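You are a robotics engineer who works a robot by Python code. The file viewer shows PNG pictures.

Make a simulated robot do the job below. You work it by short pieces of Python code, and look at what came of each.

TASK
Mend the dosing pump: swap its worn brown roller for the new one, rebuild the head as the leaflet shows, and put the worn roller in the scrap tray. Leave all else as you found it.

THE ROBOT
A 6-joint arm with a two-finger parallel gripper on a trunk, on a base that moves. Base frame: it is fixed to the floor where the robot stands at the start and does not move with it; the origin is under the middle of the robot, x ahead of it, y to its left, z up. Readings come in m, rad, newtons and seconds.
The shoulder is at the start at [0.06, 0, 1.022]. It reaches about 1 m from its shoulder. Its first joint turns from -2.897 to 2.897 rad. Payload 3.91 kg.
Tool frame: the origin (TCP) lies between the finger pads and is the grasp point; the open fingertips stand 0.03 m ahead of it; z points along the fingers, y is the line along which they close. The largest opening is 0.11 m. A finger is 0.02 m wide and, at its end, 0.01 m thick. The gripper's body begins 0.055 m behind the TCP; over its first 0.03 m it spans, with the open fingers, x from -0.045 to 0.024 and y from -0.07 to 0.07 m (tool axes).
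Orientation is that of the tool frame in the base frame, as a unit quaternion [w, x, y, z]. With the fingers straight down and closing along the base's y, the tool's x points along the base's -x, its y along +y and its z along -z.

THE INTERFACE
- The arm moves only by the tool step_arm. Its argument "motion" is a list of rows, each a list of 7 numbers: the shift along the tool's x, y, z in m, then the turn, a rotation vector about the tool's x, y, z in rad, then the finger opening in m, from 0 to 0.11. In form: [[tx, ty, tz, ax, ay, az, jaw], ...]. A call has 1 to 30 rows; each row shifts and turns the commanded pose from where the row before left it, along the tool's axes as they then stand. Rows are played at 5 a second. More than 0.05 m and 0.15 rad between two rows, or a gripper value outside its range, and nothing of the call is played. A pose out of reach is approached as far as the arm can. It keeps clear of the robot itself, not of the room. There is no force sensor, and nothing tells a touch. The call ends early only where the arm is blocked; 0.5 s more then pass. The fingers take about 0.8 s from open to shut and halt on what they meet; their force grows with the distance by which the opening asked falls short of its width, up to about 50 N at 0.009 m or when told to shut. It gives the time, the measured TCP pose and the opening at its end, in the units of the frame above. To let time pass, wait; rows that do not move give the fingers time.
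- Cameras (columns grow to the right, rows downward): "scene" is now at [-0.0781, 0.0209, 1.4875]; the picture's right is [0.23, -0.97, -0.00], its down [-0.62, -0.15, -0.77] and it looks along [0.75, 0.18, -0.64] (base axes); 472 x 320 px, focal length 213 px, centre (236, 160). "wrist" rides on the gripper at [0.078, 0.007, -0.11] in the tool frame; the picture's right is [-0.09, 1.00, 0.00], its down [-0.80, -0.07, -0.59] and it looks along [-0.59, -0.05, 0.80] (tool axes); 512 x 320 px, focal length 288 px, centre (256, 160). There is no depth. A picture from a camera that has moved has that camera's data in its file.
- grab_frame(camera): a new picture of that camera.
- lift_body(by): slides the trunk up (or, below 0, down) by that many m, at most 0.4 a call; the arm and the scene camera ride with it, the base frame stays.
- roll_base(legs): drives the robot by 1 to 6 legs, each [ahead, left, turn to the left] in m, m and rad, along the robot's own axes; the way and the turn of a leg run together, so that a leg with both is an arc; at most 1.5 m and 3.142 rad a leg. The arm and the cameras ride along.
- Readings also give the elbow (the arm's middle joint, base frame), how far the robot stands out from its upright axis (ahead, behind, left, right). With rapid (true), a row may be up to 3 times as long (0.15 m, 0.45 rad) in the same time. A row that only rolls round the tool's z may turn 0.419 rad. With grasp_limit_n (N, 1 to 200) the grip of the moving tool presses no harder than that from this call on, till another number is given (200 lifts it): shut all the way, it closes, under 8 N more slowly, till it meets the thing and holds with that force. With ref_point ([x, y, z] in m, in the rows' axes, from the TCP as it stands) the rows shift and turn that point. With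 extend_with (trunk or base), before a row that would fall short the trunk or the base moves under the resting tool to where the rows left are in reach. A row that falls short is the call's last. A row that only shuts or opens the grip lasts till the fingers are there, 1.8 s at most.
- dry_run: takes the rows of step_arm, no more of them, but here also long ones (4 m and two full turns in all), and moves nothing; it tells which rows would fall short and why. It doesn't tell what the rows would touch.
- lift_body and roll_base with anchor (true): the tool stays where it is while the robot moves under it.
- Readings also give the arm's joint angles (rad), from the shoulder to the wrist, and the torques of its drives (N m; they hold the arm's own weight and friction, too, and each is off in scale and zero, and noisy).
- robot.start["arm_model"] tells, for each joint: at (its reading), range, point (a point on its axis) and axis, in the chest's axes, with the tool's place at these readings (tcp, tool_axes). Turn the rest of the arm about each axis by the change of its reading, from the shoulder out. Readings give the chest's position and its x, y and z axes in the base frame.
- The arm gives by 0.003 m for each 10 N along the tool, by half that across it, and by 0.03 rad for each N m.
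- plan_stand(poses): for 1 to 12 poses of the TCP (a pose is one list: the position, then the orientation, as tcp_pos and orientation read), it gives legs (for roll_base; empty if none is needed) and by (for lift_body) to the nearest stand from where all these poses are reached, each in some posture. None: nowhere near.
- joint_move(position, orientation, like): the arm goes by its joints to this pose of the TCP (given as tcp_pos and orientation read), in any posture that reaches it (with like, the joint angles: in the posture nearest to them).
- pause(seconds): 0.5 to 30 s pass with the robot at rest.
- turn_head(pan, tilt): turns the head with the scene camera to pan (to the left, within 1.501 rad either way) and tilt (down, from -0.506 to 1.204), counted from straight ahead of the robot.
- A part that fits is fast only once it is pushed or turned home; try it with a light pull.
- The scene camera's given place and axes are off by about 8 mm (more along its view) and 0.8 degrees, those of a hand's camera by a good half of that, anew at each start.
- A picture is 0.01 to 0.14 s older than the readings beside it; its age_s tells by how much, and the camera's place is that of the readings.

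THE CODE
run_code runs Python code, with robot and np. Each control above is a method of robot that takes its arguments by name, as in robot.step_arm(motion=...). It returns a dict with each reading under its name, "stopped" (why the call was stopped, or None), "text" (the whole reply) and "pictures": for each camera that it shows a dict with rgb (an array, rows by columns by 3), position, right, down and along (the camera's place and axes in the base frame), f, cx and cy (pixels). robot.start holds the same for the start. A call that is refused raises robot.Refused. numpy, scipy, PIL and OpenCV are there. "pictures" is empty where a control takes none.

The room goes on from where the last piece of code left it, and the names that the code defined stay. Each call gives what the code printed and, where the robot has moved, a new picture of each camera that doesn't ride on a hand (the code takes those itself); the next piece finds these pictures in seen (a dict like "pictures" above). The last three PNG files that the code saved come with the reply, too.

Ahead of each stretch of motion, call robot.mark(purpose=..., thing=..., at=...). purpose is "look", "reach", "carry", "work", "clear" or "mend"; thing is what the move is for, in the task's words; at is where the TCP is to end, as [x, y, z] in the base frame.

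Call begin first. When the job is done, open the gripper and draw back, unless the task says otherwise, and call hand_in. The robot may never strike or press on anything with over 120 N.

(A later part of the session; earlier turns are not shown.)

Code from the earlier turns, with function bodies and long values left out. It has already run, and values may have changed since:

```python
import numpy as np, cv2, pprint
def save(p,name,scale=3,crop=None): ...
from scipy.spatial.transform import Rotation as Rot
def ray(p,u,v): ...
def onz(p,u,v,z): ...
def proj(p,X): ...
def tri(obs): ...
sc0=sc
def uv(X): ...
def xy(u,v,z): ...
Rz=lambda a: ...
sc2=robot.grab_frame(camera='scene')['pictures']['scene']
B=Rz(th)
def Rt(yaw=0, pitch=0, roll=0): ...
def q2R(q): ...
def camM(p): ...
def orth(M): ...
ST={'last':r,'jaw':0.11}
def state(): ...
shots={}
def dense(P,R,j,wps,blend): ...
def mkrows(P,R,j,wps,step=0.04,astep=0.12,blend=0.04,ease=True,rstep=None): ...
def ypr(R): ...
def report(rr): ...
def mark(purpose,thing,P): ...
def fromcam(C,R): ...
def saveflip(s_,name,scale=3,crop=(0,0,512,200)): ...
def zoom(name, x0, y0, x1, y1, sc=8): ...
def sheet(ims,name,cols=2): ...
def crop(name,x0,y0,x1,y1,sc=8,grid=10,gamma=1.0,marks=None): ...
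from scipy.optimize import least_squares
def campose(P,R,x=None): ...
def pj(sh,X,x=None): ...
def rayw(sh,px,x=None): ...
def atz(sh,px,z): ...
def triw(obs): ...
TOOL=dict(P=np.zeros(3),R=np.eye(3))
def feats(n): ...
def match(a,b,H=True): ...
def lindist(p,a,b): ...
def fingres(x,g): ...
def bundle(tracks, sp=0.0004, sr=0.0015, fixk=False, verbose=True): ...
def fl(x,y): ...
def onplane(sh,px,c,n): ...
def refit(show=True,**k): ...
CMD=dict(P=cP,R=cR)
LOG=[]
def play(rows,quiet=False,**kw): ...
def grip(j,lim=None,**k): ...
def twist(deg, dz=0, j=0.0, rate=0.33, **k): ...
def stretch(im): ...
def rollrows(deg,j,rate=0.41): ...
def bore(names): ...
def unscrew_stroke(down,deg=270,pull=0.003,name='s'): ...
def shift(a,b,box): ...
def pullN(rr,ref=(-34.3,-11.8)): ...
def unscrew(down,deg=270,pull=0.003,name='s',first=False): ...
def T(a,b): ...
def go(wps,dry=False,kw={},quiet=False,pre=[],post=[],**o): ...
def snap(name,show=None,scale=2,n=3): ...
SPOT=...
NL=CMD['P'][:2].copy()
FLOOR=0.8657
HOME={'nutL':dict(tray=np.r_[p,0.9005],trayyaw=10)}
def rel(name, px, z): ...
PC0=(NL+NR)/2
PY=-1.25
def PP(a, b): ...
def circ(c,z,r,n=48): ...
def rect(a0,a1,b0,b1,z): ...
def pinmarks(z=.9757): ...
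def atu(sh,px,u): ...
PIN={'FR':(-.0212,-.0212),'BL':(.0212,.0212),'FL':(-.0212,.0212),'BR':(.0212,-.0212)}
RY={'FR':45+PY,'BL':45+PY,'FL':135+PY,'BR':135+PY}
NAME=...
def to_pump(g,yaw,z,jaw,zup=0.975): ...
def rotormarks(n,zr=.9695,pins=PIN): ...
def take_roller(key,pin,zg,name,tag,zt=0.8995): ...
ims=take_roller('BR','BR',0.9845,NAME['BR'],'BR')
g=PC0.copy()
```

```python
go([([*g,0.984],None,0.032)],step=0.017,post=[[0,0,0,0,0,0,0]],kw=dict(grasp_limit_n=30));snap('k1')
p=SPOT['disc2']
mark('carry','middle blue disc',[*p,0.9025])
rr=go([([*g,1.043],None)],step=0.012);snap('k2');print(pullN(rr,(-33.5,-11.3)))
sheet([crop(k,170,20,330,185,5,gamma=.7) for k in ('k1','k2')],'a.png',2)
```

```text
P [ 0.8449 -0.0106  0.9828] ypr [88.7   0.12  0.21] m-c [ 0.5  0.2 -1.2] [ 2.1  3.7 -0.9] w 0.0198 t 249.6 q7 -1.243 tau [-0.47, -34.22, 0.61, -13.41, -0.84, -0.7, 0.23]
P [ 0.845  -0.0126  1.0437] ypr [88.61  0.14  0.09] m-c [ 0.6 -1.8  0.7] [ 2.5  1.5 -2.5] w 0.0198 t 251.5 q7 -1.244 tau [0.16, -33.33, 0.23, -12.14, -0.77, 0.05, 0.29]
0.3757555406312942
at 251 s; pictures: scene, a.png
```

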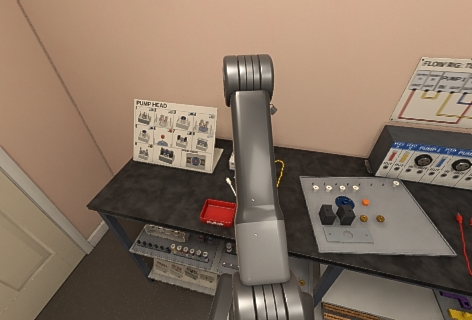

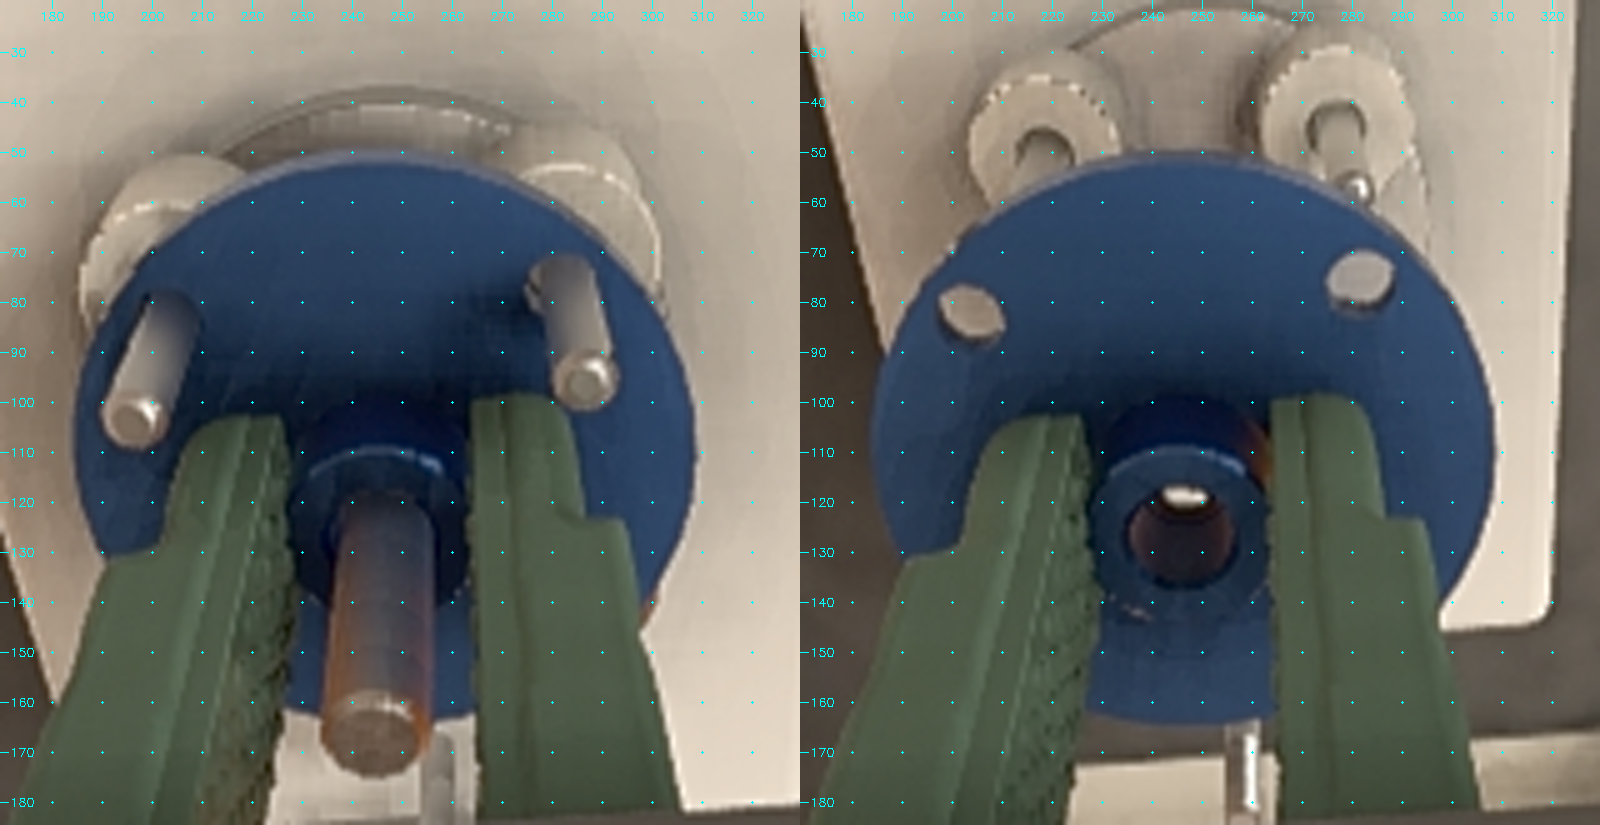

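```python
HOME['disc2']=dict(pump=np.r_[g,0.984],pumpyaw=90+PY,tray=np.r_[p,0.9028],trayyaw=90+PY)
go([([*g,1.07],None),([0.77,-0.19,1.06],None),([*p,0.99],None),([*p,0.913],None)],blend=[0.015,0.08,0.04],quiet=True)
go([([*p,0.9028],None)],step=0.006);snap('k3')
mark('clear','middle blue disc',[*p,0.95])
grip(0.034);snap('k4')
g=PP(*PIN['FL']);mark('reach','worn brown roller',[*g,0.9625]);to_pump(g,-45+PY,1.025,0.033);snap('W0')
sheet([crop(k,170,20,330,185,4,gamma=.7) for k in ('k3','k4')],'a.png',2)
sheet([crop('W0',150,10,350,195,6,gamma=.8,marks=rotormarks('W0',zr=.9475))],'b.png',1)
```

```text
P [ 0.6718 -0.3391  0.9047] ypr [88.69  0.17  0.21] m-c [ 1.7 -1.5  1.9] [ 3.1  3.7 -1. ] w 0.0198 t 256.4 q7 -1.803 tau [0.22, -28.78, 0.65, -5.77, -0.64, -0.21, 0.17]
P [ 0.6712 -0.3389  0.9043] ypr [88.73  0.2   0.23] m-c [ 1.1 -1.3  1.5] [ 3.5  3.9 -0.4] w 0.0338 t 257.2 q7 -1.805 tau [-0.13, -27.14, 0.97, -6.87, -0.49, 0.09, 0.15]
P [0.8243 0.0106 1.0239] ypr [-46.37  -0.24   0.01] m-c [ 0.6 -0.3 -1.1] [ 3.2  2.8 -2.1] w 0.0338 t 262.4 q7 1.155 tau [0.3, -32.81, 1.03, -10.73, -0.62, -0.02, 0.19]
at 262 s; pictures: scene, a.png, b.png
```

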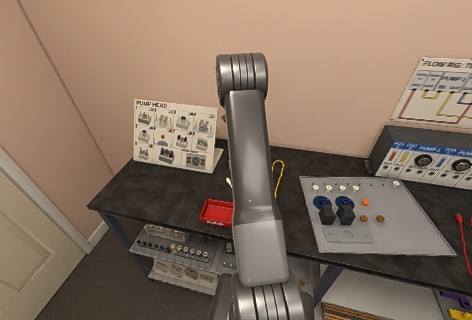

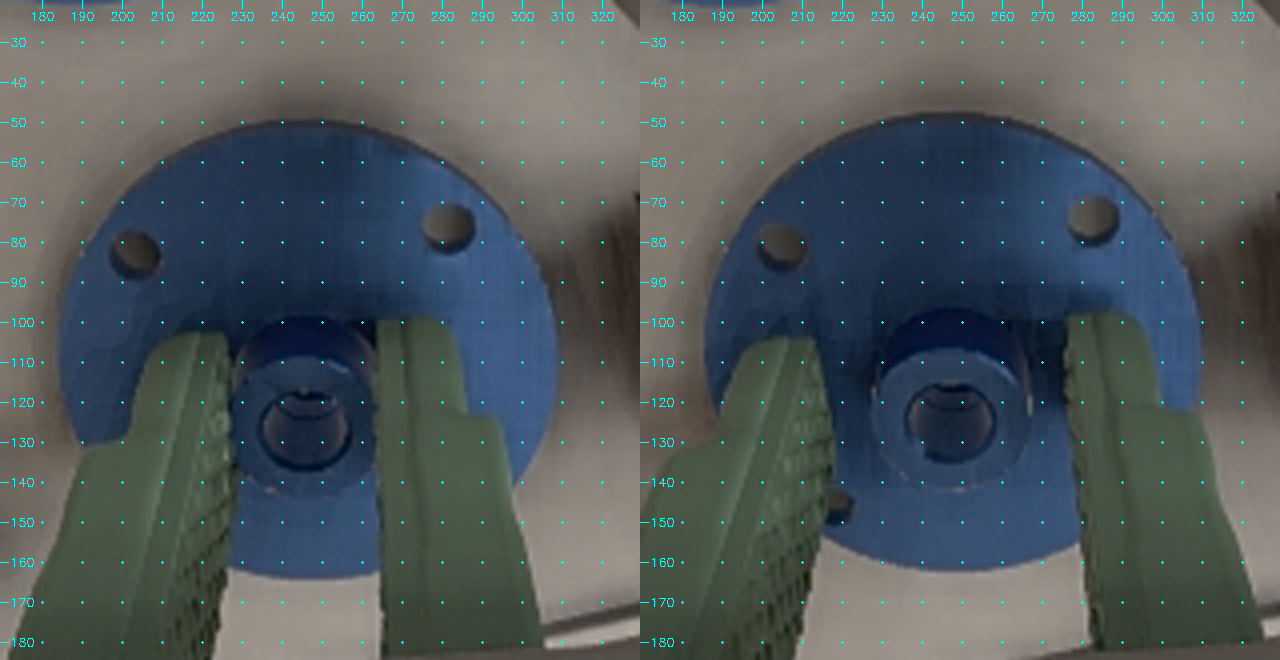

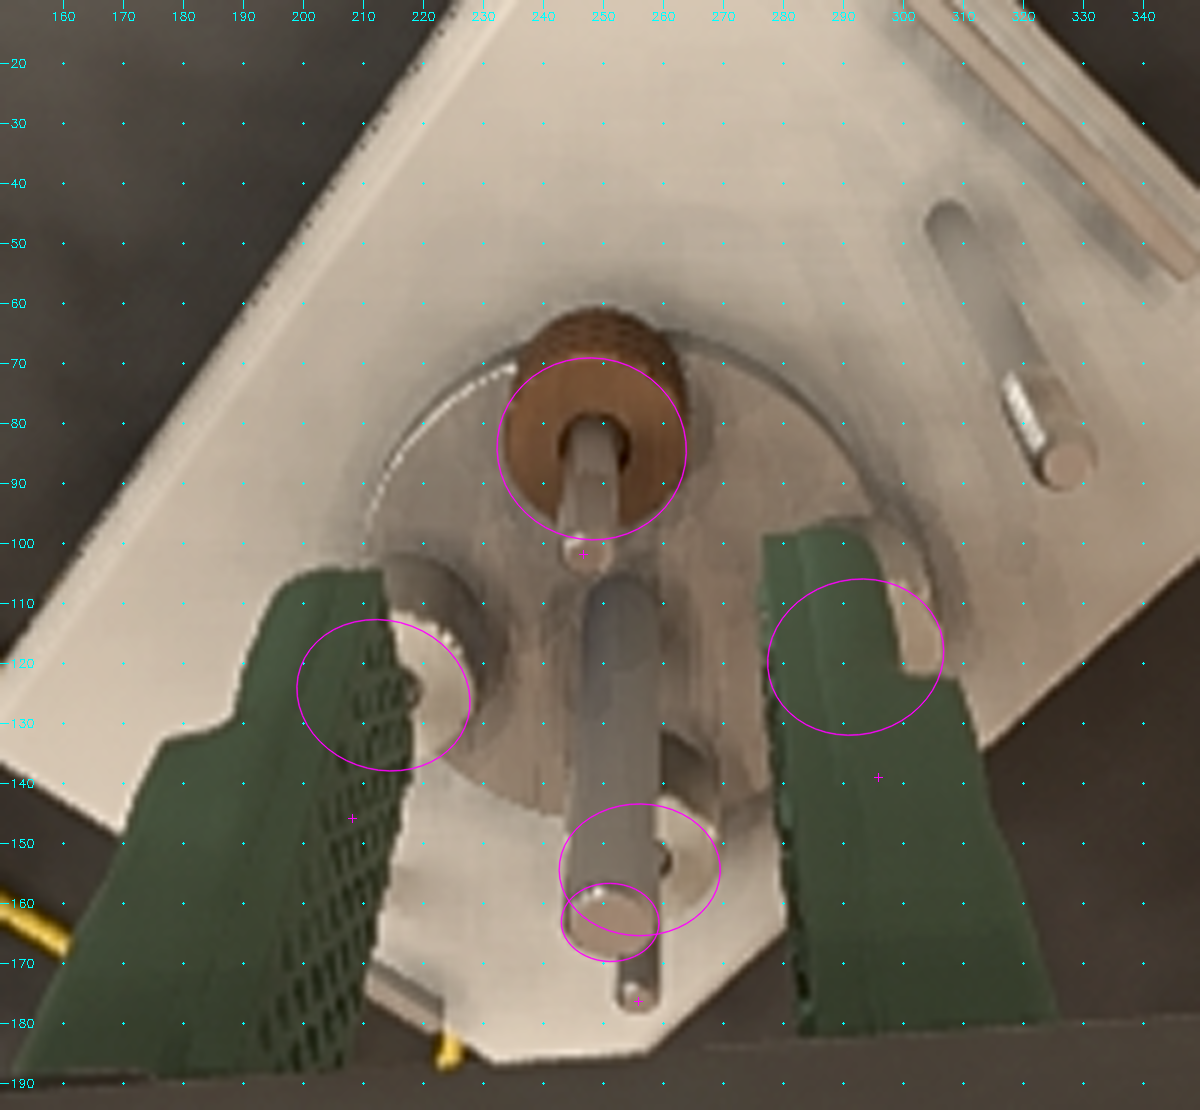

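```python
p=SPOT['worn'];zt=0.8995
rr=go([([*g,0.9625],None,0.030)],step=0.017,post=[[0,0,0,0,0,0,0]],kw=dict(grasp_limit_n=25));snap('W1')
assert 0.017<rr['width']<0.024
mark('carry','worn brown roller',[*p,zt])
go([([*g,1.016],None)],step=0.014);snap('W2')
go([([*g,1.075],None),([0.78,-0.2,1.06],None),([*p,0.985],Rt(-35)),([*p,zt+.01],None)],blend=[0.022,0.08,0.04],quiet=True)
go([([*p,zt],None)],step=0.006);snap('W3')
HOME['worn']=dict(tray=np.r_[p,zt],trayyaw=-35)
mark('clear','worn brown roller',[*p,0.95])
grip(0.034,quiet=True);snap('W4')
print(atz('w2',(134.5,185.3),FLOOR+.018), T(.394,.04))
pn=T(.394,.04)
mark('reach','new roller',[*pn,0.899])
go([([*p,0.965],None),([*pn,0.965],Rt(-30),0.04),([*pn,0.94],None)],blend=[0.03,0.02],step=0.03);snap('N0')
sheet([crop('W'+k,190,50,310,170,4,gamma=.9) for k in '1234'],'a.png',2)
sheet([crop('N0',150,10,350,195,6,gamma=.9,marks=[pj('N0',circ(pn,FLOOR+.018,.011))])],'b.png',1)
```

```text
P [0.8239 0.0105 0.9625] ypr [-46.38   0.01  -0.31] m-c [ 0.2 -0.4 -0. ] [-3.9  3.7 -2.3] w 0.0197 t 265.2 q7 1.157 tau [1.11, -32.8, 0.06, -10.6, -0.73, 0.02, 0.15]
P [0.8246 0.0105 1.0169] ypr [-46.43   0.06  -0.21] m-c [ 0.9 -0.3  0.9] [-3.2  1.9 -3.2] w 0.0197 t 266.7 q7 1.157 tau [-0.2, -32.28, 0.91, -11.18, -0.64, 0.06, 0.19]
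P [ 0.7808 -0.5365  0.8994] ypr [-35.07   0.03  -0.13] m-c [ 2.3 -0.4 -0.1] [-2.2  0.8 -1.2] w 0.0197 t 272.4 q7 0.119 tau [-0.1, -36.82, 0.32, -9.51, -0.55, 0.07, 0.16]
[ 0.8323 -0.6495  0.8837] [ 0.8397 -0.6456]
P [ 0.8308 -0.6237  0.9664] ypr [-30.73   0.1    0.08] m-c [-8.9 21.9 26.4] [  0.3  -2.3 -12.7] w 0.0377 t 274.7 q7 -0.024 tau [-0.36, -40.6, 0.69, -13.0, -0.66, -0.04, 0.16]
at 275 s; pictures: scene, a.png, b.png
```

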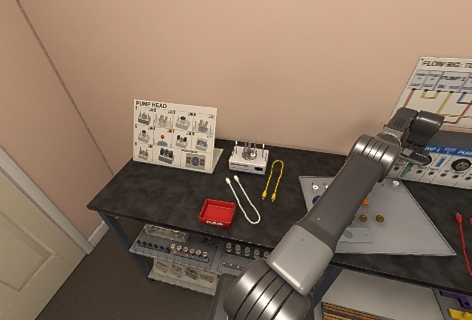

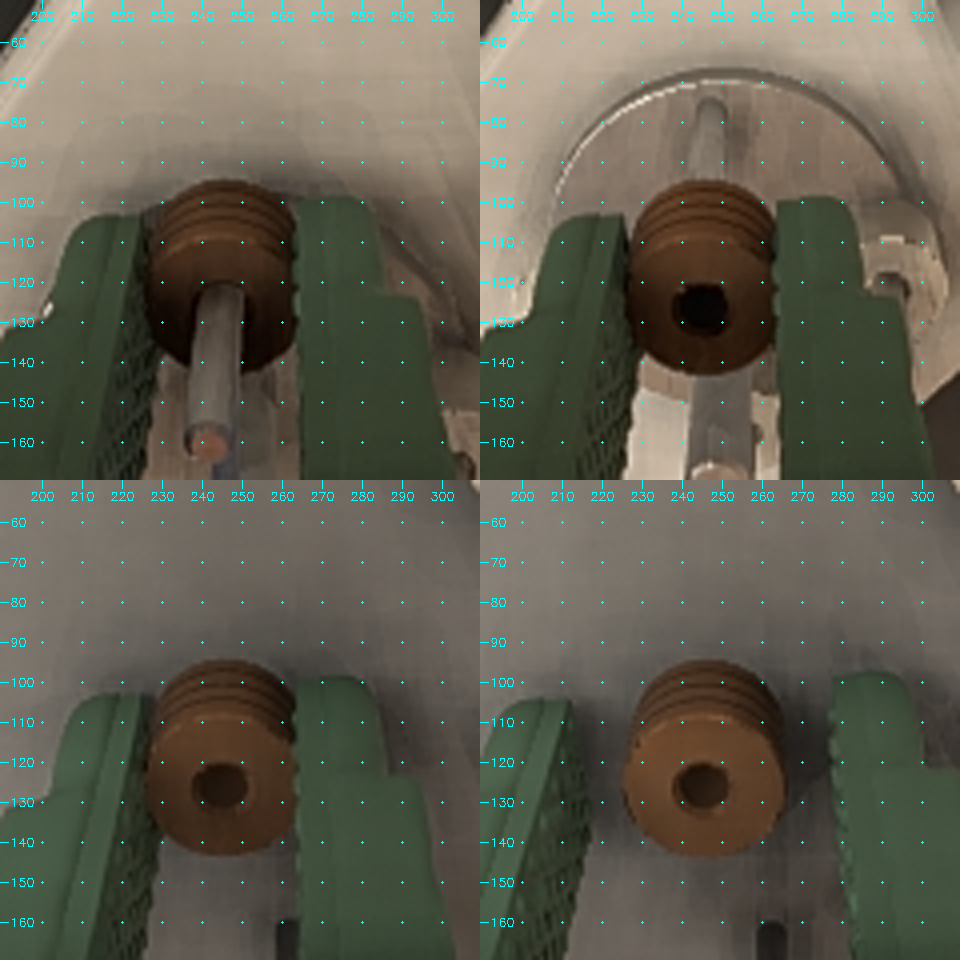

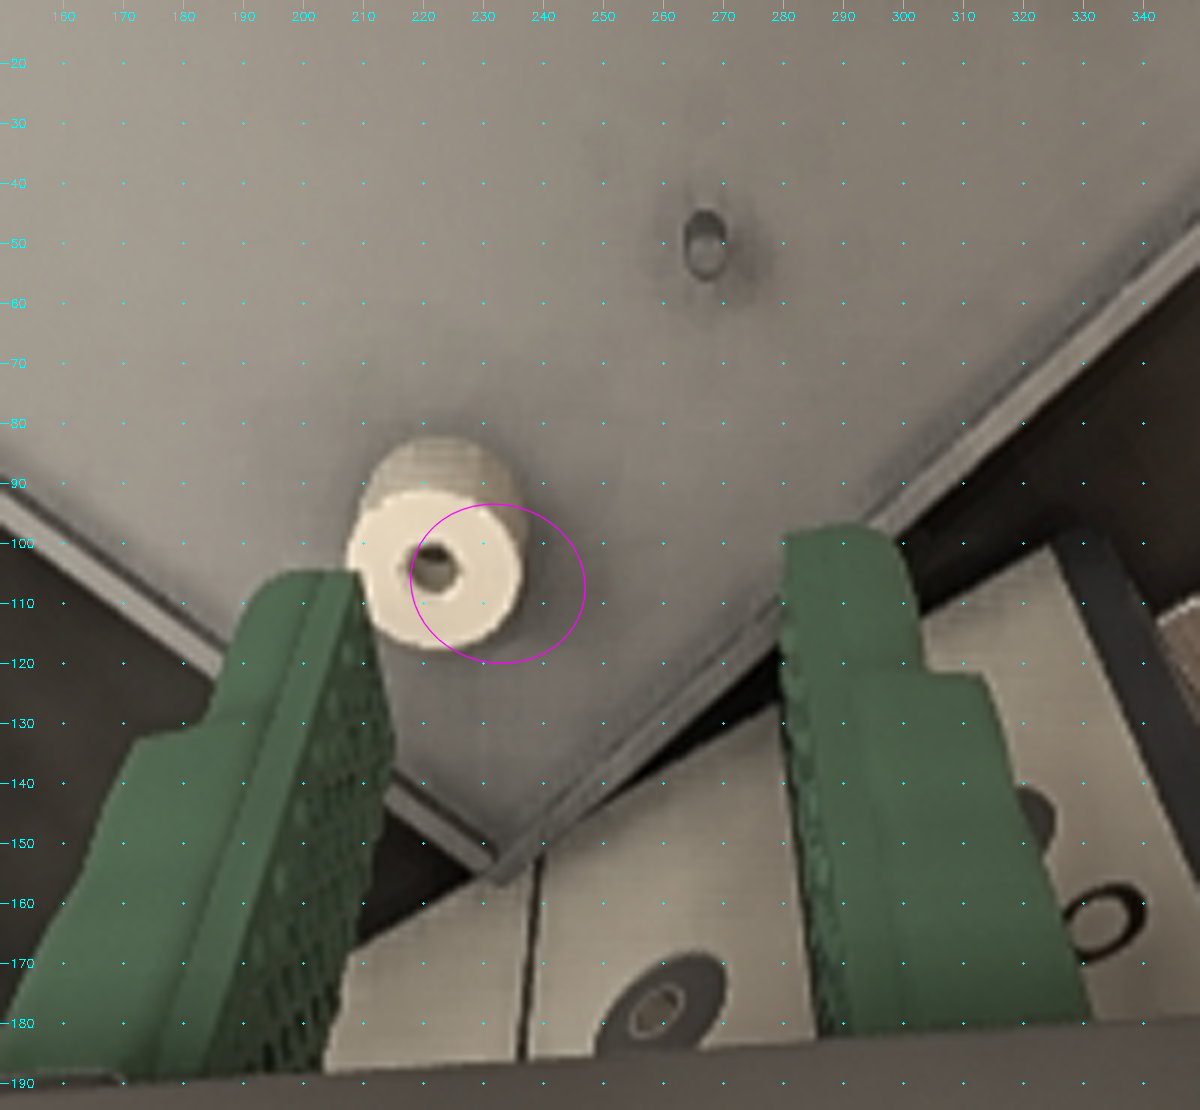

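```python
print(ST['last']['text'])
pn=atz('N0',(221.7,104.2),FLOOR+.018)[:2];print(pn)
Pm,Rm,_,_=state()
for pitch in (0,6,9,12):
    Rg=Rt(-38,pitch);tip=np.r_[pn,FLOOR+0.009];Pg=tip-Rg@[0,0,0.024]
    rows=mkrows(Pm,Rm,0.038,[(Pg+[0,0,0.045],Rg),(Pg,Rg)])
    print(pitch,robot.dry_run(motion=rows)['text'])
print(robot.dry_run(motion=[[0,0,0,0,0,0,0.038]])['text'])
save(shots['N0'],'a.png',2.5)
```

```text
clock: 274.7
tcp_pos: [0.946, -0.4293, 0.9664]
orientation: [0.0, 0.159, 0.987, 0.001]
width: 0.0377
joint angles: [0.559, 1.47, 0.0, 0.051, 0.0, 1.62, -0.024]
joint torques: [-0.36, -40.6, 0.69, -13.0, -0.66, -0.04, 0.16]
elbow: [0.6227, -0.2436, 1.2026]
out of reach, approached as far as the arm can: row 6 (row 6: joint 3 at its end (1 is at the shoulder); short by 0.01 m and 0.0 rad)
joints allow a turn about the tool's z of: [2.967, -2.967]
trunk travel left (down, up): [-0.527, 0.013]
robot x, y, heading: [0.1666, -0.1131, 0.216]
stands out: [0.773, 0.28, 0.28, 0.533]
chest position: [0.1706, -0.1155, 1.1122]
chest axes: [[0.9772, 0.2123, -0.0018], [-0.2123, 0.9772, 0.0015], [0.0021, -0.0011, 1.0]]
head pan, tilt: [0.236, 0.688]
[ 0.8331 -0.6507]
0 would fall short: row 1, 2 (row 1: joint 3 at its end (1 is at the shoulder); short by 0.008 m and 0.035 rad; no clear posture reaches the last pose from here; it does with the base 0.1 m ahead and 0.0 to the left; it does with the tool turned by [-0.227, -0.471, 0.0] rad about the base axes; with extend_with the robot looks for a place from which the rows are in reach)
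6 every row is in reach
9 every row is in reach
12 every row is in reach
every row is in reach
at 275 s; pictures: scene, a.png
```

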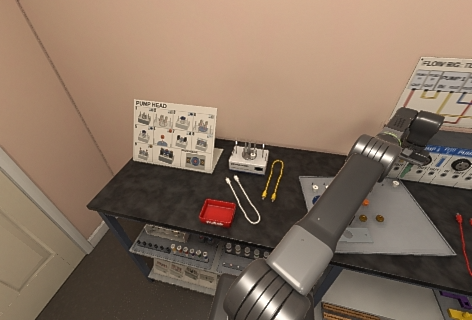

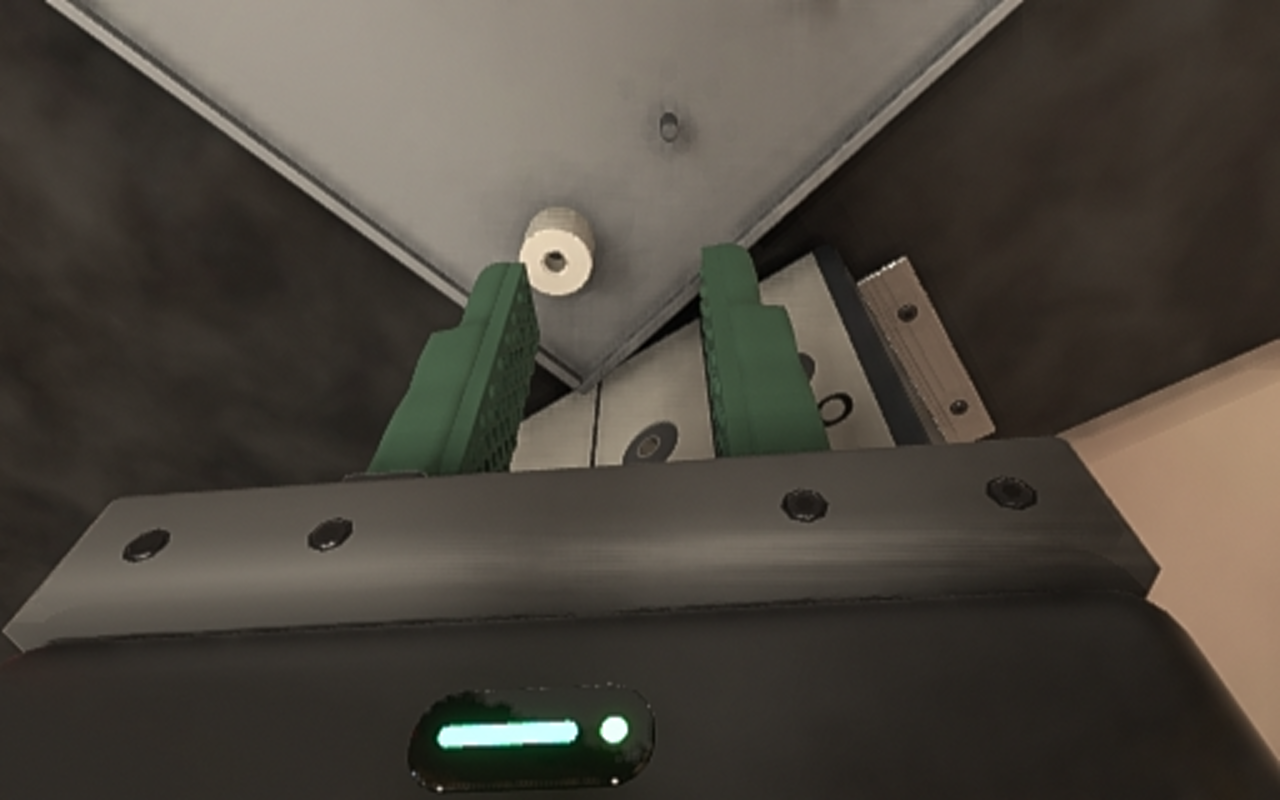

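```python
scN=robot.grab_frame(camera='scene')['pictures']['scene']
for px in [(817,252),(745,288),(520,418),(905,257)]: print(px,atz('N0',np.array(px)/2.5,0.866))
# left edge of the slanted panel: plane v = const
c0=atz('N0',np.array([817,252])/2.5,0.866)
print('edge',onplane('N0',np.array([893,445])/2.5,c0,np.array([0,1,0.])))
print('w2',[atz('w2',px,0.866) for px in [(0,205),(28,204)]])
sheet([crop(sc2['rgb'],350,100,472,220,6),crop(seen['scene']['rgb'],350,100,472,220,6)],'a.png',2)
for yaw,pitch in [(0,10),(-5,11),(0,12)]:
    Rg=Rt(yaw,pitch);tip=np.r_[pn,FLOOR+0.009];Pg=tip-Rg@[0,0,0.024]
    rows=mkrows(Pm,Rm,0.038,[(Pg+[0,0,0.06],Rg),(Pg,Rg)])
    print(yaw,pitch,Pg,robot.dry_run(motion=rows)['text'])
```

```text
(817, 252) [ 0.8863 -0.5865  0.866 ]
(745, 288) [ 0.8838 -0.6122  0.866 ]
(520, 418) [ 0.8812 -0.7104  0.866 ]
(905, 257) [ 0.9047 -0.5641  0.866 ]
edge [ 0.8701 -0.5865  0.9786]
w2 [array([ 0.8738, -0.9595,  0.866 ]), array([ 0.8765, -0.8995,  0.866 ])]
0 10 [ 0.8289 -0.6507  0.8983] every row is in reach
-5 11 [ 0.8285 -0.6503  0.8983] every row is in reach
0 12 [ 0.8281 -0.6507  0.8982] every row is in reach
at 275 s; pictures: scene, a.png
```

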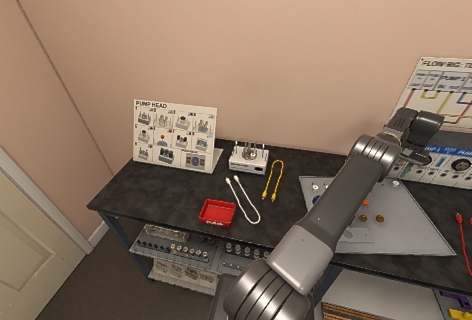

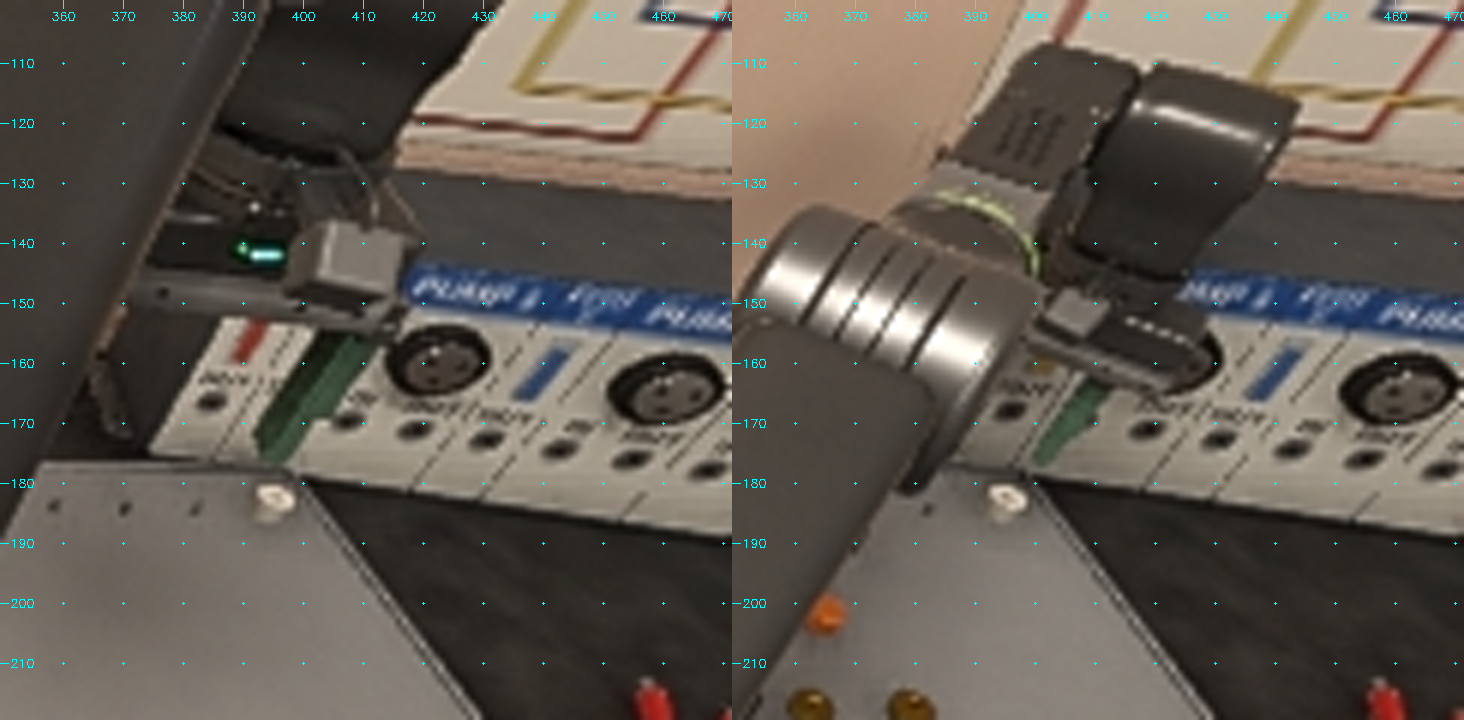

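```python
K3=np.array([[0.8331,-0.6507,0.8837],[0.5445,-0.7435,0.866],[0.8447,-0.011,1.0055],[0.8464,0.0514,1.003],[0.8444,-0.0741,1.0024],[0.9011,0.1437,1.1233],[0.8812,-0.683,0.866]])
K3[-1]=atz('N0',(233,156.5),0.867)
K2=np.array([[395,182.2],[456,254.7],[249.3,140.3],[236,139.7],[263.7,143],[216.7,107.7],[398.5,177.8]])
def scal(p,x):
    q=dict(p);Mx=camM(p)@Rot.from_rotvec(x[3:]).as_matrix();q['position']=p['position']+camM(p)@x[:3];q['right'],q['down'],q['along']=Mx.T;q['cx']=235.5;q['cy']=159.5;return q
fs=least_squares(lambda x:np.r_[(proj(scal(sc2,x),K3@B.T)-K2).ravel()/.5,x/([.01]*3+[.015]*3)],np.zeros(6));SCX=fs.x
print(SCX,np.round(fs.fun,1))
q=scal(sc2,SCX)
def scu(q,px,u):
    o,d=ray(q,*px);o=B.T@o;d=B.T@d;return o+d*(u-o[0])/d[0]
for nm,px in [('BL',(374.3,175)),('bot',(470,187.5)),('top',(420,143.5)),('top',(470,150)),('disc c',(422.5,160)),('disc l',(413.5,160)),('disc b',(421,166)),('left edge',(388,152.5)),('sock',(385,166))]:
    print(nm,[scu(q,px,u) for u in (0.87,0.885,0.9)])
q0=scal(sc0,SCX)
for nm,a,b in [('disc2',(444,108.3),(461,164.5)),('rig bottom-line',(439,129.5),(450,185.3))]:
    X,e=tri([(q0,*a),(q,*b)]);print(nm,B.T@X,e)
```

```text
[ 0.003   0.0074  0.0202 -0.016   0.0017  0.0203] [ 2.1  0.8 -0.6 -0.9 -0.3  0.9 -0.9 -0.6 -0.9 -0.1  1.5  0.  -0.6  0.3  0.3  0.7  2.  -1.1  0.1  1.4]
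BL [array([ 0.87  , -0.5765,  0.8787]), array([ 0.885 , -0.585 ,  0.8659]), array([ 0.9   , -0.5934,  0.8532])]
bot [array([ 0.87  , -0.9434,  0.878 ]), array([ 0.885 , -0.9587,  0.8652]), array([ 0.9   , -0.9741,  0.8524])]
top [array([ 0.87  , -0.6676,  1.0654]), array([ 0.885 , -0.6778,  1.0561]), array([ 0.9   , -0.6879,  1.0469])]
top [array([ 0.87  , -0.8352,  1.0594]), array([ 0.885 , -0.8485,  1.05  ]), array([ 0.9   , -0.8618,  1.0407])]
disc c [array([ 0.87 , -0.713,  0.99 ]), array([ 0.885 , -0.724 ,  0.9793]), array([ 0.9   , -0.735 ,  0.9686])]
disc l [array([ 0.87  , -0.6831,  0.9849]), array([ 0.885 , -0.6935,  0.9741]), array([ 0.9   , -0.704 ,  0.9633])]
disc b [array([ 0.87  , -0.7226,  0.9592]), array([ 0.885 , -0.7338,  0.9479]), array([ 0.9   , -0.745 ,  0.9366])]
left edge [array([ 0.87  , -0.5797,  1.0077]), array([ 0.885 , -0.5882,  0.9973]), array([ 0.9   , -0.5967,  0.9869])]
sock [array([ 0.87  , -0.597 ,  0.9366]), array([ 0.885 , -0.6058,  0.9249]), array([ 0.9   , -0.6146,  0.9132])]
disc2 [ 0.663  -0.6914  1.1127] [array([-6. , -5.1]), array([6.8, 7.6])]
rig bottom-line [ 0.6316 -0.6866  1.0477] [array([-6.8, -6.2]), array([7.3, 9.1])]
at 275 s; pictures: none, as the robot has not moved
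```

```python
CMD['P']=Pm.copy();CMD['R']=Rt(ypr(Rm)[0]);ST['jaw']=0.038;LOG0=len(LOG)
_play=play
def play(rows,quiet=False,**kw):
    rr=_play(rows,quiet=quiet,**kw)
    if 'out of reach' in rr['text']: print('OUT OF REACH',rr['text']); raise RuntimeError('reach')
    return rr
Rg=Rt(0,15);Pg=np.r_[pn,FLOOR+0.0105]-Rg@[0,0,0.024];print(Pg)
wps=[(Pg+[-0.008,0.008,0.06],Rt(-12,10)),(Pg+[0,0,0.03],Rg,0.036)]
go(wps+[(Pg,Rg)],dry=True,step=0.02)
mark('reach','new roller',Pg)
go(wps,step=0.02,blend=0.02);snap('N1')
sheet([crop('N1',150,40,350,195,6,gamma=.9,marks=[pj('N1',circ(pn,FLOOR+.018,.011)),pj('N1',circ(pn,FLOOR,.011))])],'b.png',1)
print(ST['last']['joint angles'],ST['last']['stands out'])
```

```text
[ 0.8268 -0.6507  0.8994]
8 every row is in reach
P [ 0.8246 -0.6507  0.9276] ypr [-0.19 14.97  0.22] m-c [-2.3 -0.1 -1.8] [ 3.6  0.6 -2.3] w 0.037 t 276.7 q7 -0.675 tau [0.25, -39.36, 1.03, -12.66, -0.64, -0.11, 0.23]
[0.632, 1.368, 0.0, 0.367, 0.164, 1.201, -0.675] [0.72, 0.28, 0.28, 0.556]
at 277 s; pictures: scene, b.png
```

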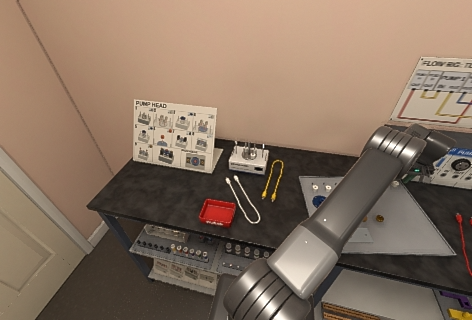

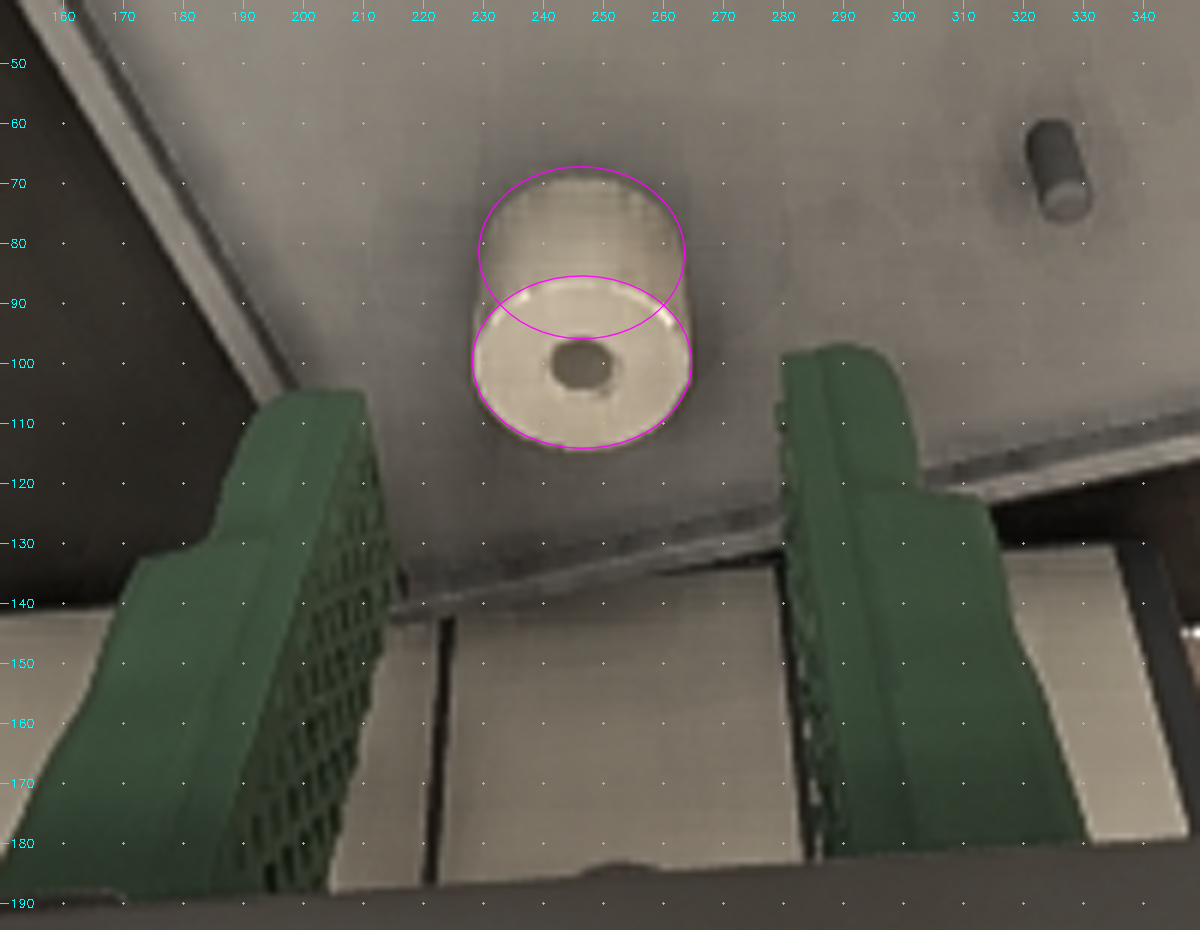

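```python
CMD['P']=CMD['P']+np.array([-0.0016,0,-0.0013])
rr=go([(Pg,Rg,0.031)],step=0.012,post=[[0,0,0,0,0,0,0]],kw=dict(grasp_limit_n=25));snap('N2')
assert 0.017<rr['width']<0.024
g=PP(*PIN['FL']);Rn=Rt(-45+PY,15)
Pn=lambda zb: np.r_[g,zb+0.0105]-Rn@[0,0,0.024]     # TCP for the roller's bottom at zb
mark('carry','new roller',Pn(0.929))
go([(Pg+[0,0,0.02],Rg)],step=0.008);snap('N3')
wps=[(Pg+[-0.015,0.02,0.08],Rg),([0.76,-0.3,1.07],Rt(-25,15)),(Pn(1.04),Rn),(Pn(0.988),Rn)]
go(wps,blend=[0.03,0.1,0.025],dry=True)
go(wps,blend=[0.03,0.1,0.025]);snap('N4')
sheet([crop('N'+k,190,50,310,170,5,gamma=.9) for k in '23'],'a.png',2)
sheet([crop('N4',150,0,350,195,6,gamma=.8,marks=rotormarks('N4',zr=.947,pins=['FR','BL','BR'])+[pj('N4',circ(g,.929,.00275)),pj('N4',circ(PC0,.929,.036)),pj('N4',circ(NL,.9215,.003))])],'b.png',1)
```

```text
P [ 0.8262 -0.6504  0.8989] ypr [-0.32 15.27  0.05] m-c [-0.6  0.3 -0.5] [ 0.8 -4.7 -5.4] w 0.0203 t 280.1 q7 -0.682 tau [0.06, -40.02, 0.32, -12.36, -0.62, -0.46, 0.22]
P [ 0.8255 -0.6512  0.9184] ypr [-0.31 15.26  0.09] m-c [-1.4 -0.6 -1. ] [ 1.5 -4.6 -5. ] w 0.0203 t 281.2 q7 -0.679 tau [0.82, -41.09, 0.75, -12.14, -0.46, -0.38, 0.21]
21 every row is in reach
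P [0.8201 0.0159 1.0198] ypr [-46.43  15.17   0.04] m-c [ 0.7  0.6 -1.9] [-1.6 -2.6 -2.9] w 0.0203 t 286.5 q7 1.388 tau [-0.03, -32.05, 0.38, -10.64, -0.86, -0.12, 0.17]
at 287 s; pictures: scene, a.png, b.png
```

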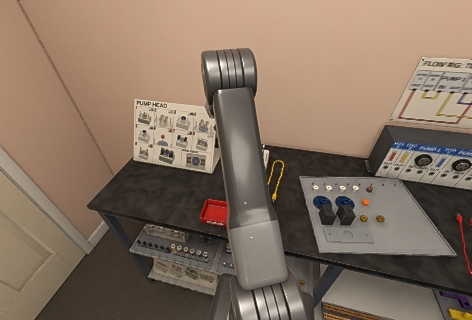

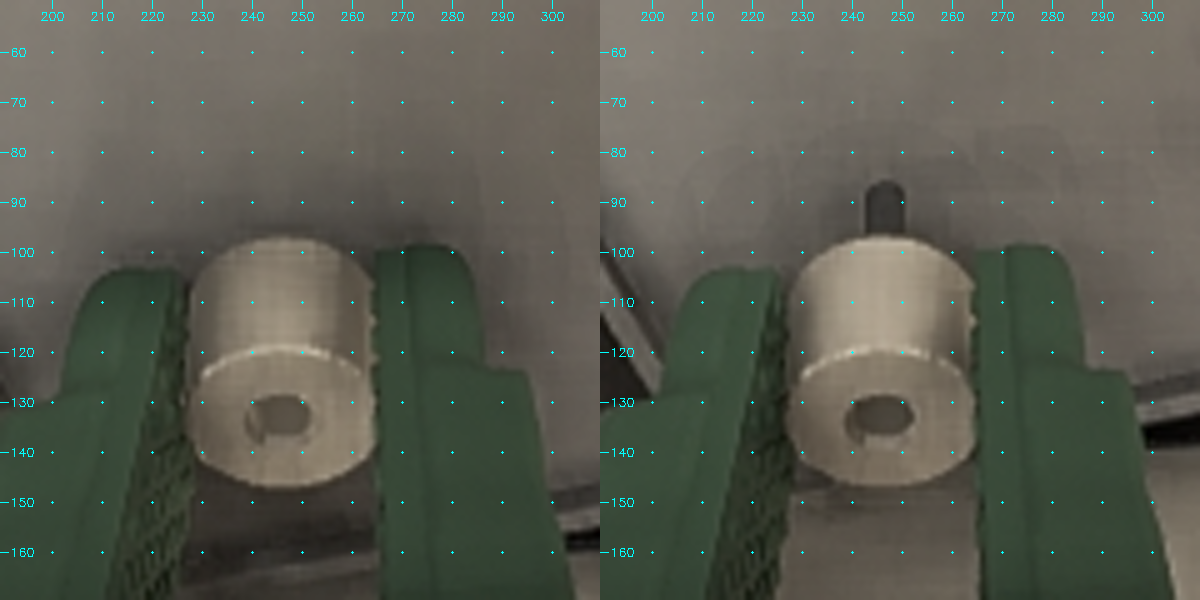

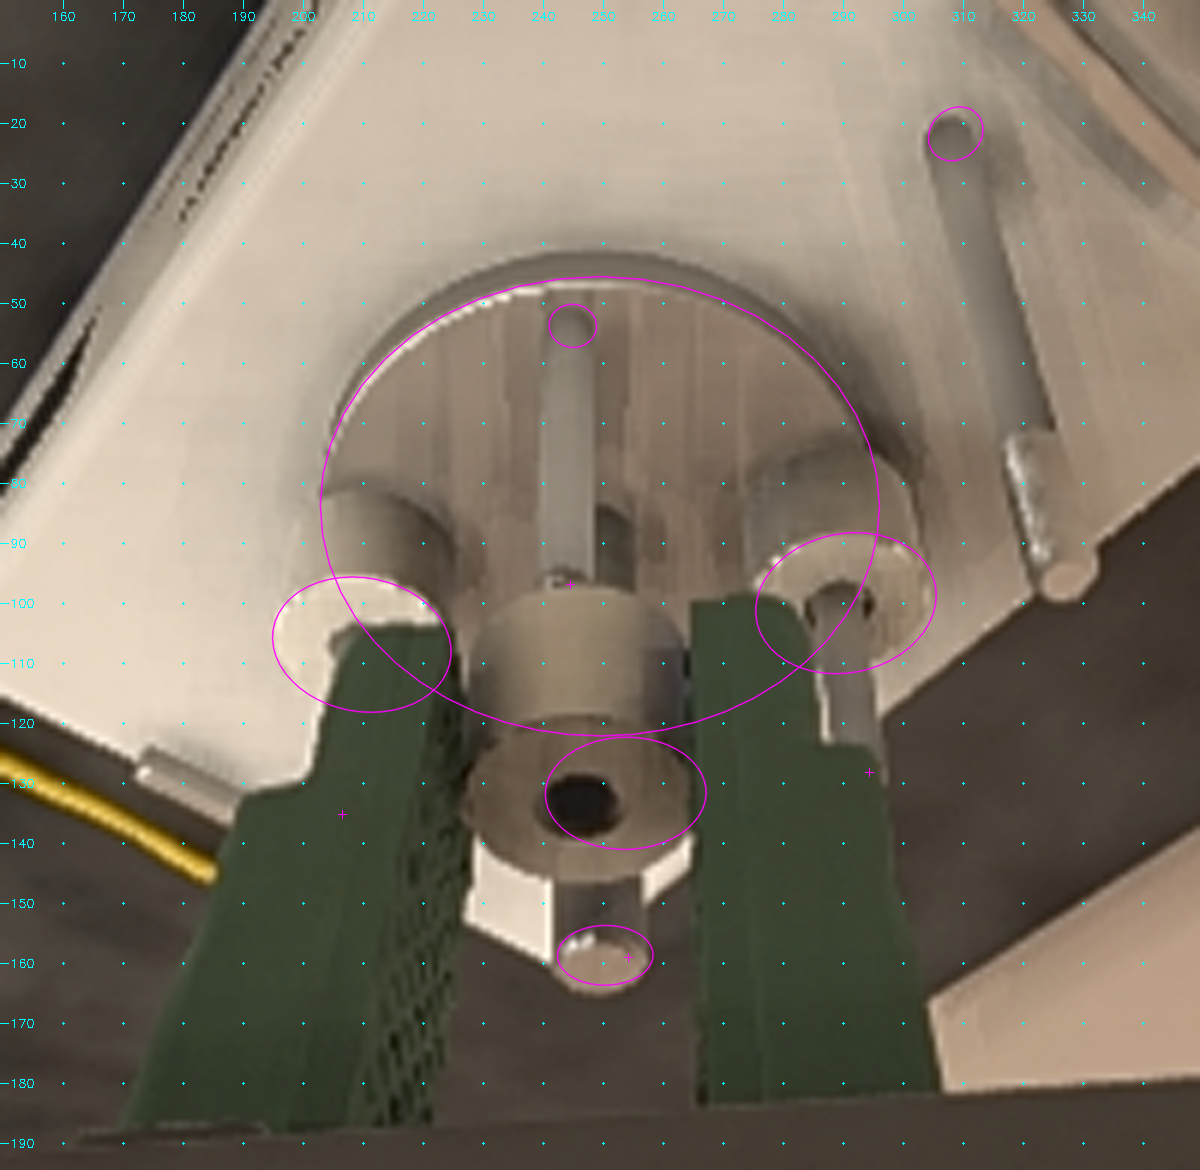

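```python
def pumpshift(name,obs,sz=.0007):
    # where the pump seems to be, in the frame of this picture's pose: obs = [(model point, pixel)]
    Xs=np.array([o[0] for o in obs],float);px=np.array([o[1] for o in obs],float)
    f=least_squares(lambda d:np.r_[(pj(name,Xs+d)-px).ravel()/.5,d/[.003,.003,sz]],np.zeros(3))
    return f.x,np.round(f.fun[:-3]*.5,1)
def inhand(name,px,z):
    s_=shots[name];return s_['R'].T@(atz(name,px,z)-s_['P'])
def world(name,xt): s_=shots[name];return s_['P']+s_['R']@xt
hN=inhand('N2',(245.8,132.9),FLOOR+.018);print(hN)
o,d=rayw(TOOL,(245.8,133.3));hN=o+d*((hN-o)@d)
d,res=pumpshift('N4',[([*g,.929],(244.2,54)),([*PC0,.999],(249.7,159.6)),([*NL,.9215],(307.7,22.6)),([*PP(*PIN['BL']),.947],(289.8,100.2)),([*NL,.9985],(327.5,95.5))])
print(d*1e3,res)
Xr=world('N4',hN);print(Xr,'pin-roller mm',(g+d[:2]-Xr[:2])*1e3,'gap',Xr[2]-.018-(.9755+d[2]))
print('cmd-based',(g-(CMD['P']+CMD['R']@hN)[:2])*1e3)
```

```text
[-0.0026 -0.0002  0.0165]
[-0.2434 -0.6054 -0.3365] [-0.1 -0.1 -0.3 -0.9  0.  -0.6 -0.3  0.3  0.5  1.1]
[0.8247 0.0107 1.0047] pin-roller mm [-1.3123 -0.4559] gap 0.01157921268849238
cmd-based [-0.3518  0.6842]
at 287 s; pictures: none, as the robot has not moved
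```

```python
off=np.array([-0.001,-0.0001,0.0008])
go([(Pn(0.979)+off,Rn)],step=0.007,ease=False,quiet=True);snap('N5')
rr=go([(Pn(0.969)+off,Rn)],step=0.004,ease=False);snap('N6');print(pullN(rr,(-32,-10.6)))
sheet([crop('N'+k,190,40,310,175,6,gamma=.8) for k in '56'],'a.png',2)
```

```text
P [0.8196 0.0146 1.0018] ypr [-46.34  14.89  -0.19] m-c [ 1.2 -0.7 -1.7] [-0.8  3.6 -2.4] w 0.0203 t 288.3 q7 1.398 tau [0.32, -32.16, 0.45, -11.18, -1.1, -0.89, 0.19]
0.566823371390191
at 288 s; pictures: scene, a.png
```

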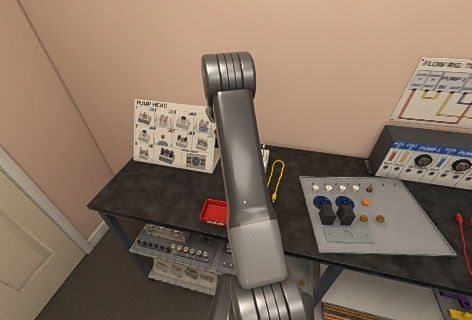

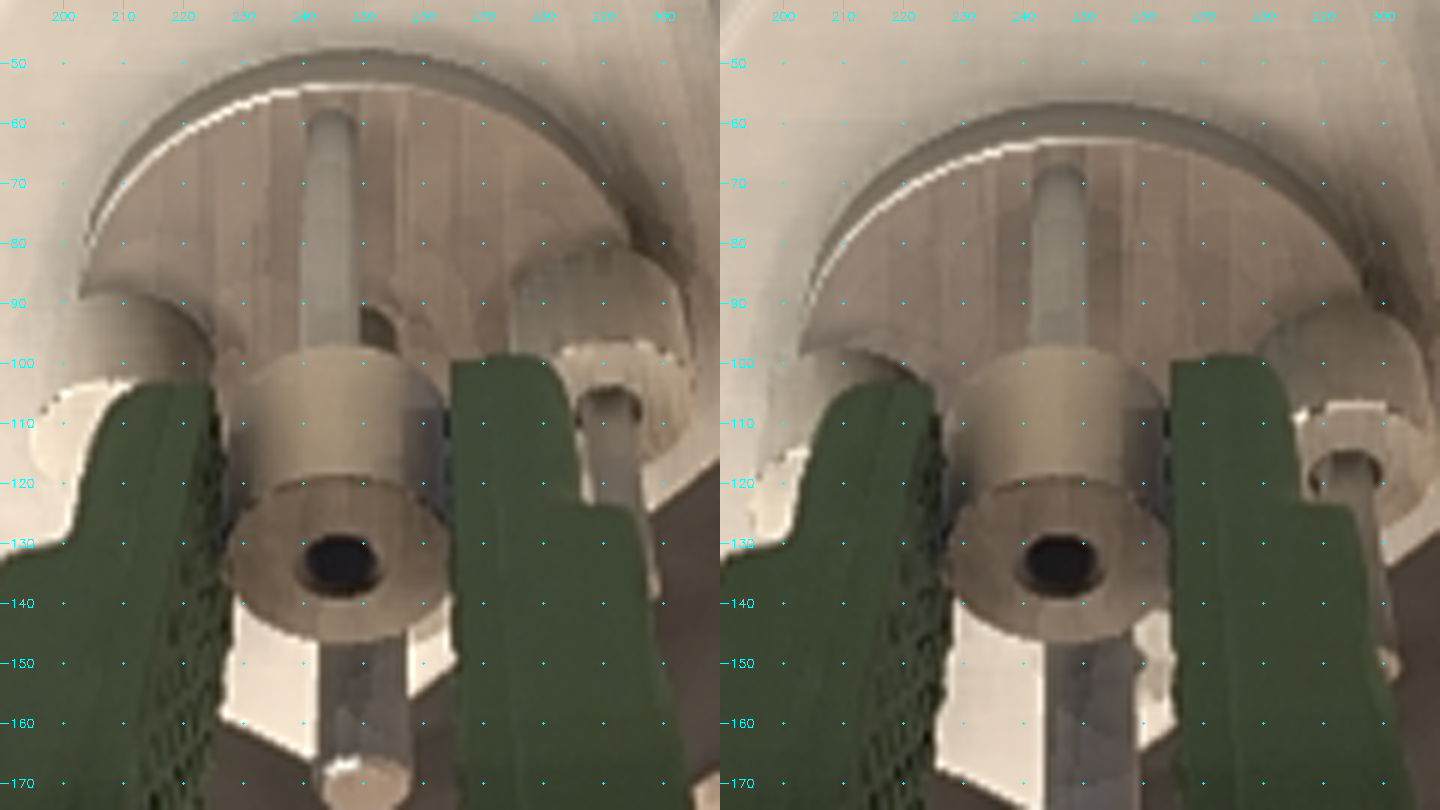

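```python
rr=go([(Pn(0.929)+off+[0.0003,0,0],Rn)],step=0.011);snap('N7');print(pullN(rr,(-32,-10.2)))
assert pullN(rr,(-32,-10.2))>-9
mark('clear','new roller',Pn(1.03))
grip(0.03);snap('N8')
sheet([crop('N'+k,170,50,330,190,5,gamma=.8) for k in '78'],'a.png',2)
```

```text
P [0.8186 0.0161 0.9621] ypr [-46.4   14.97  -0.1 ] m-c [-0.1  0.9 -1.4] [-0.8  1.6 -3. ] w 0.0203 t 289.6 q7 1.426 tau [1.5, -31.75, 0.27, -12.24, -1.23, -1.03, 0.21]
1.0930154466084627
P [0.8204 0.0148 0.962 ] ypr [-46.37  14.99  -0.21] m-c [ 1.8 -0.4 -1.5] [-2.2  2.7 -3.1] w 0.0303 t 290.5 q7 1.426 tau [-0.32, -32.95, 0.36, -9.24, -0.83, -0.18, 0.22]
at 290 s; pictures: scene, a.png
```

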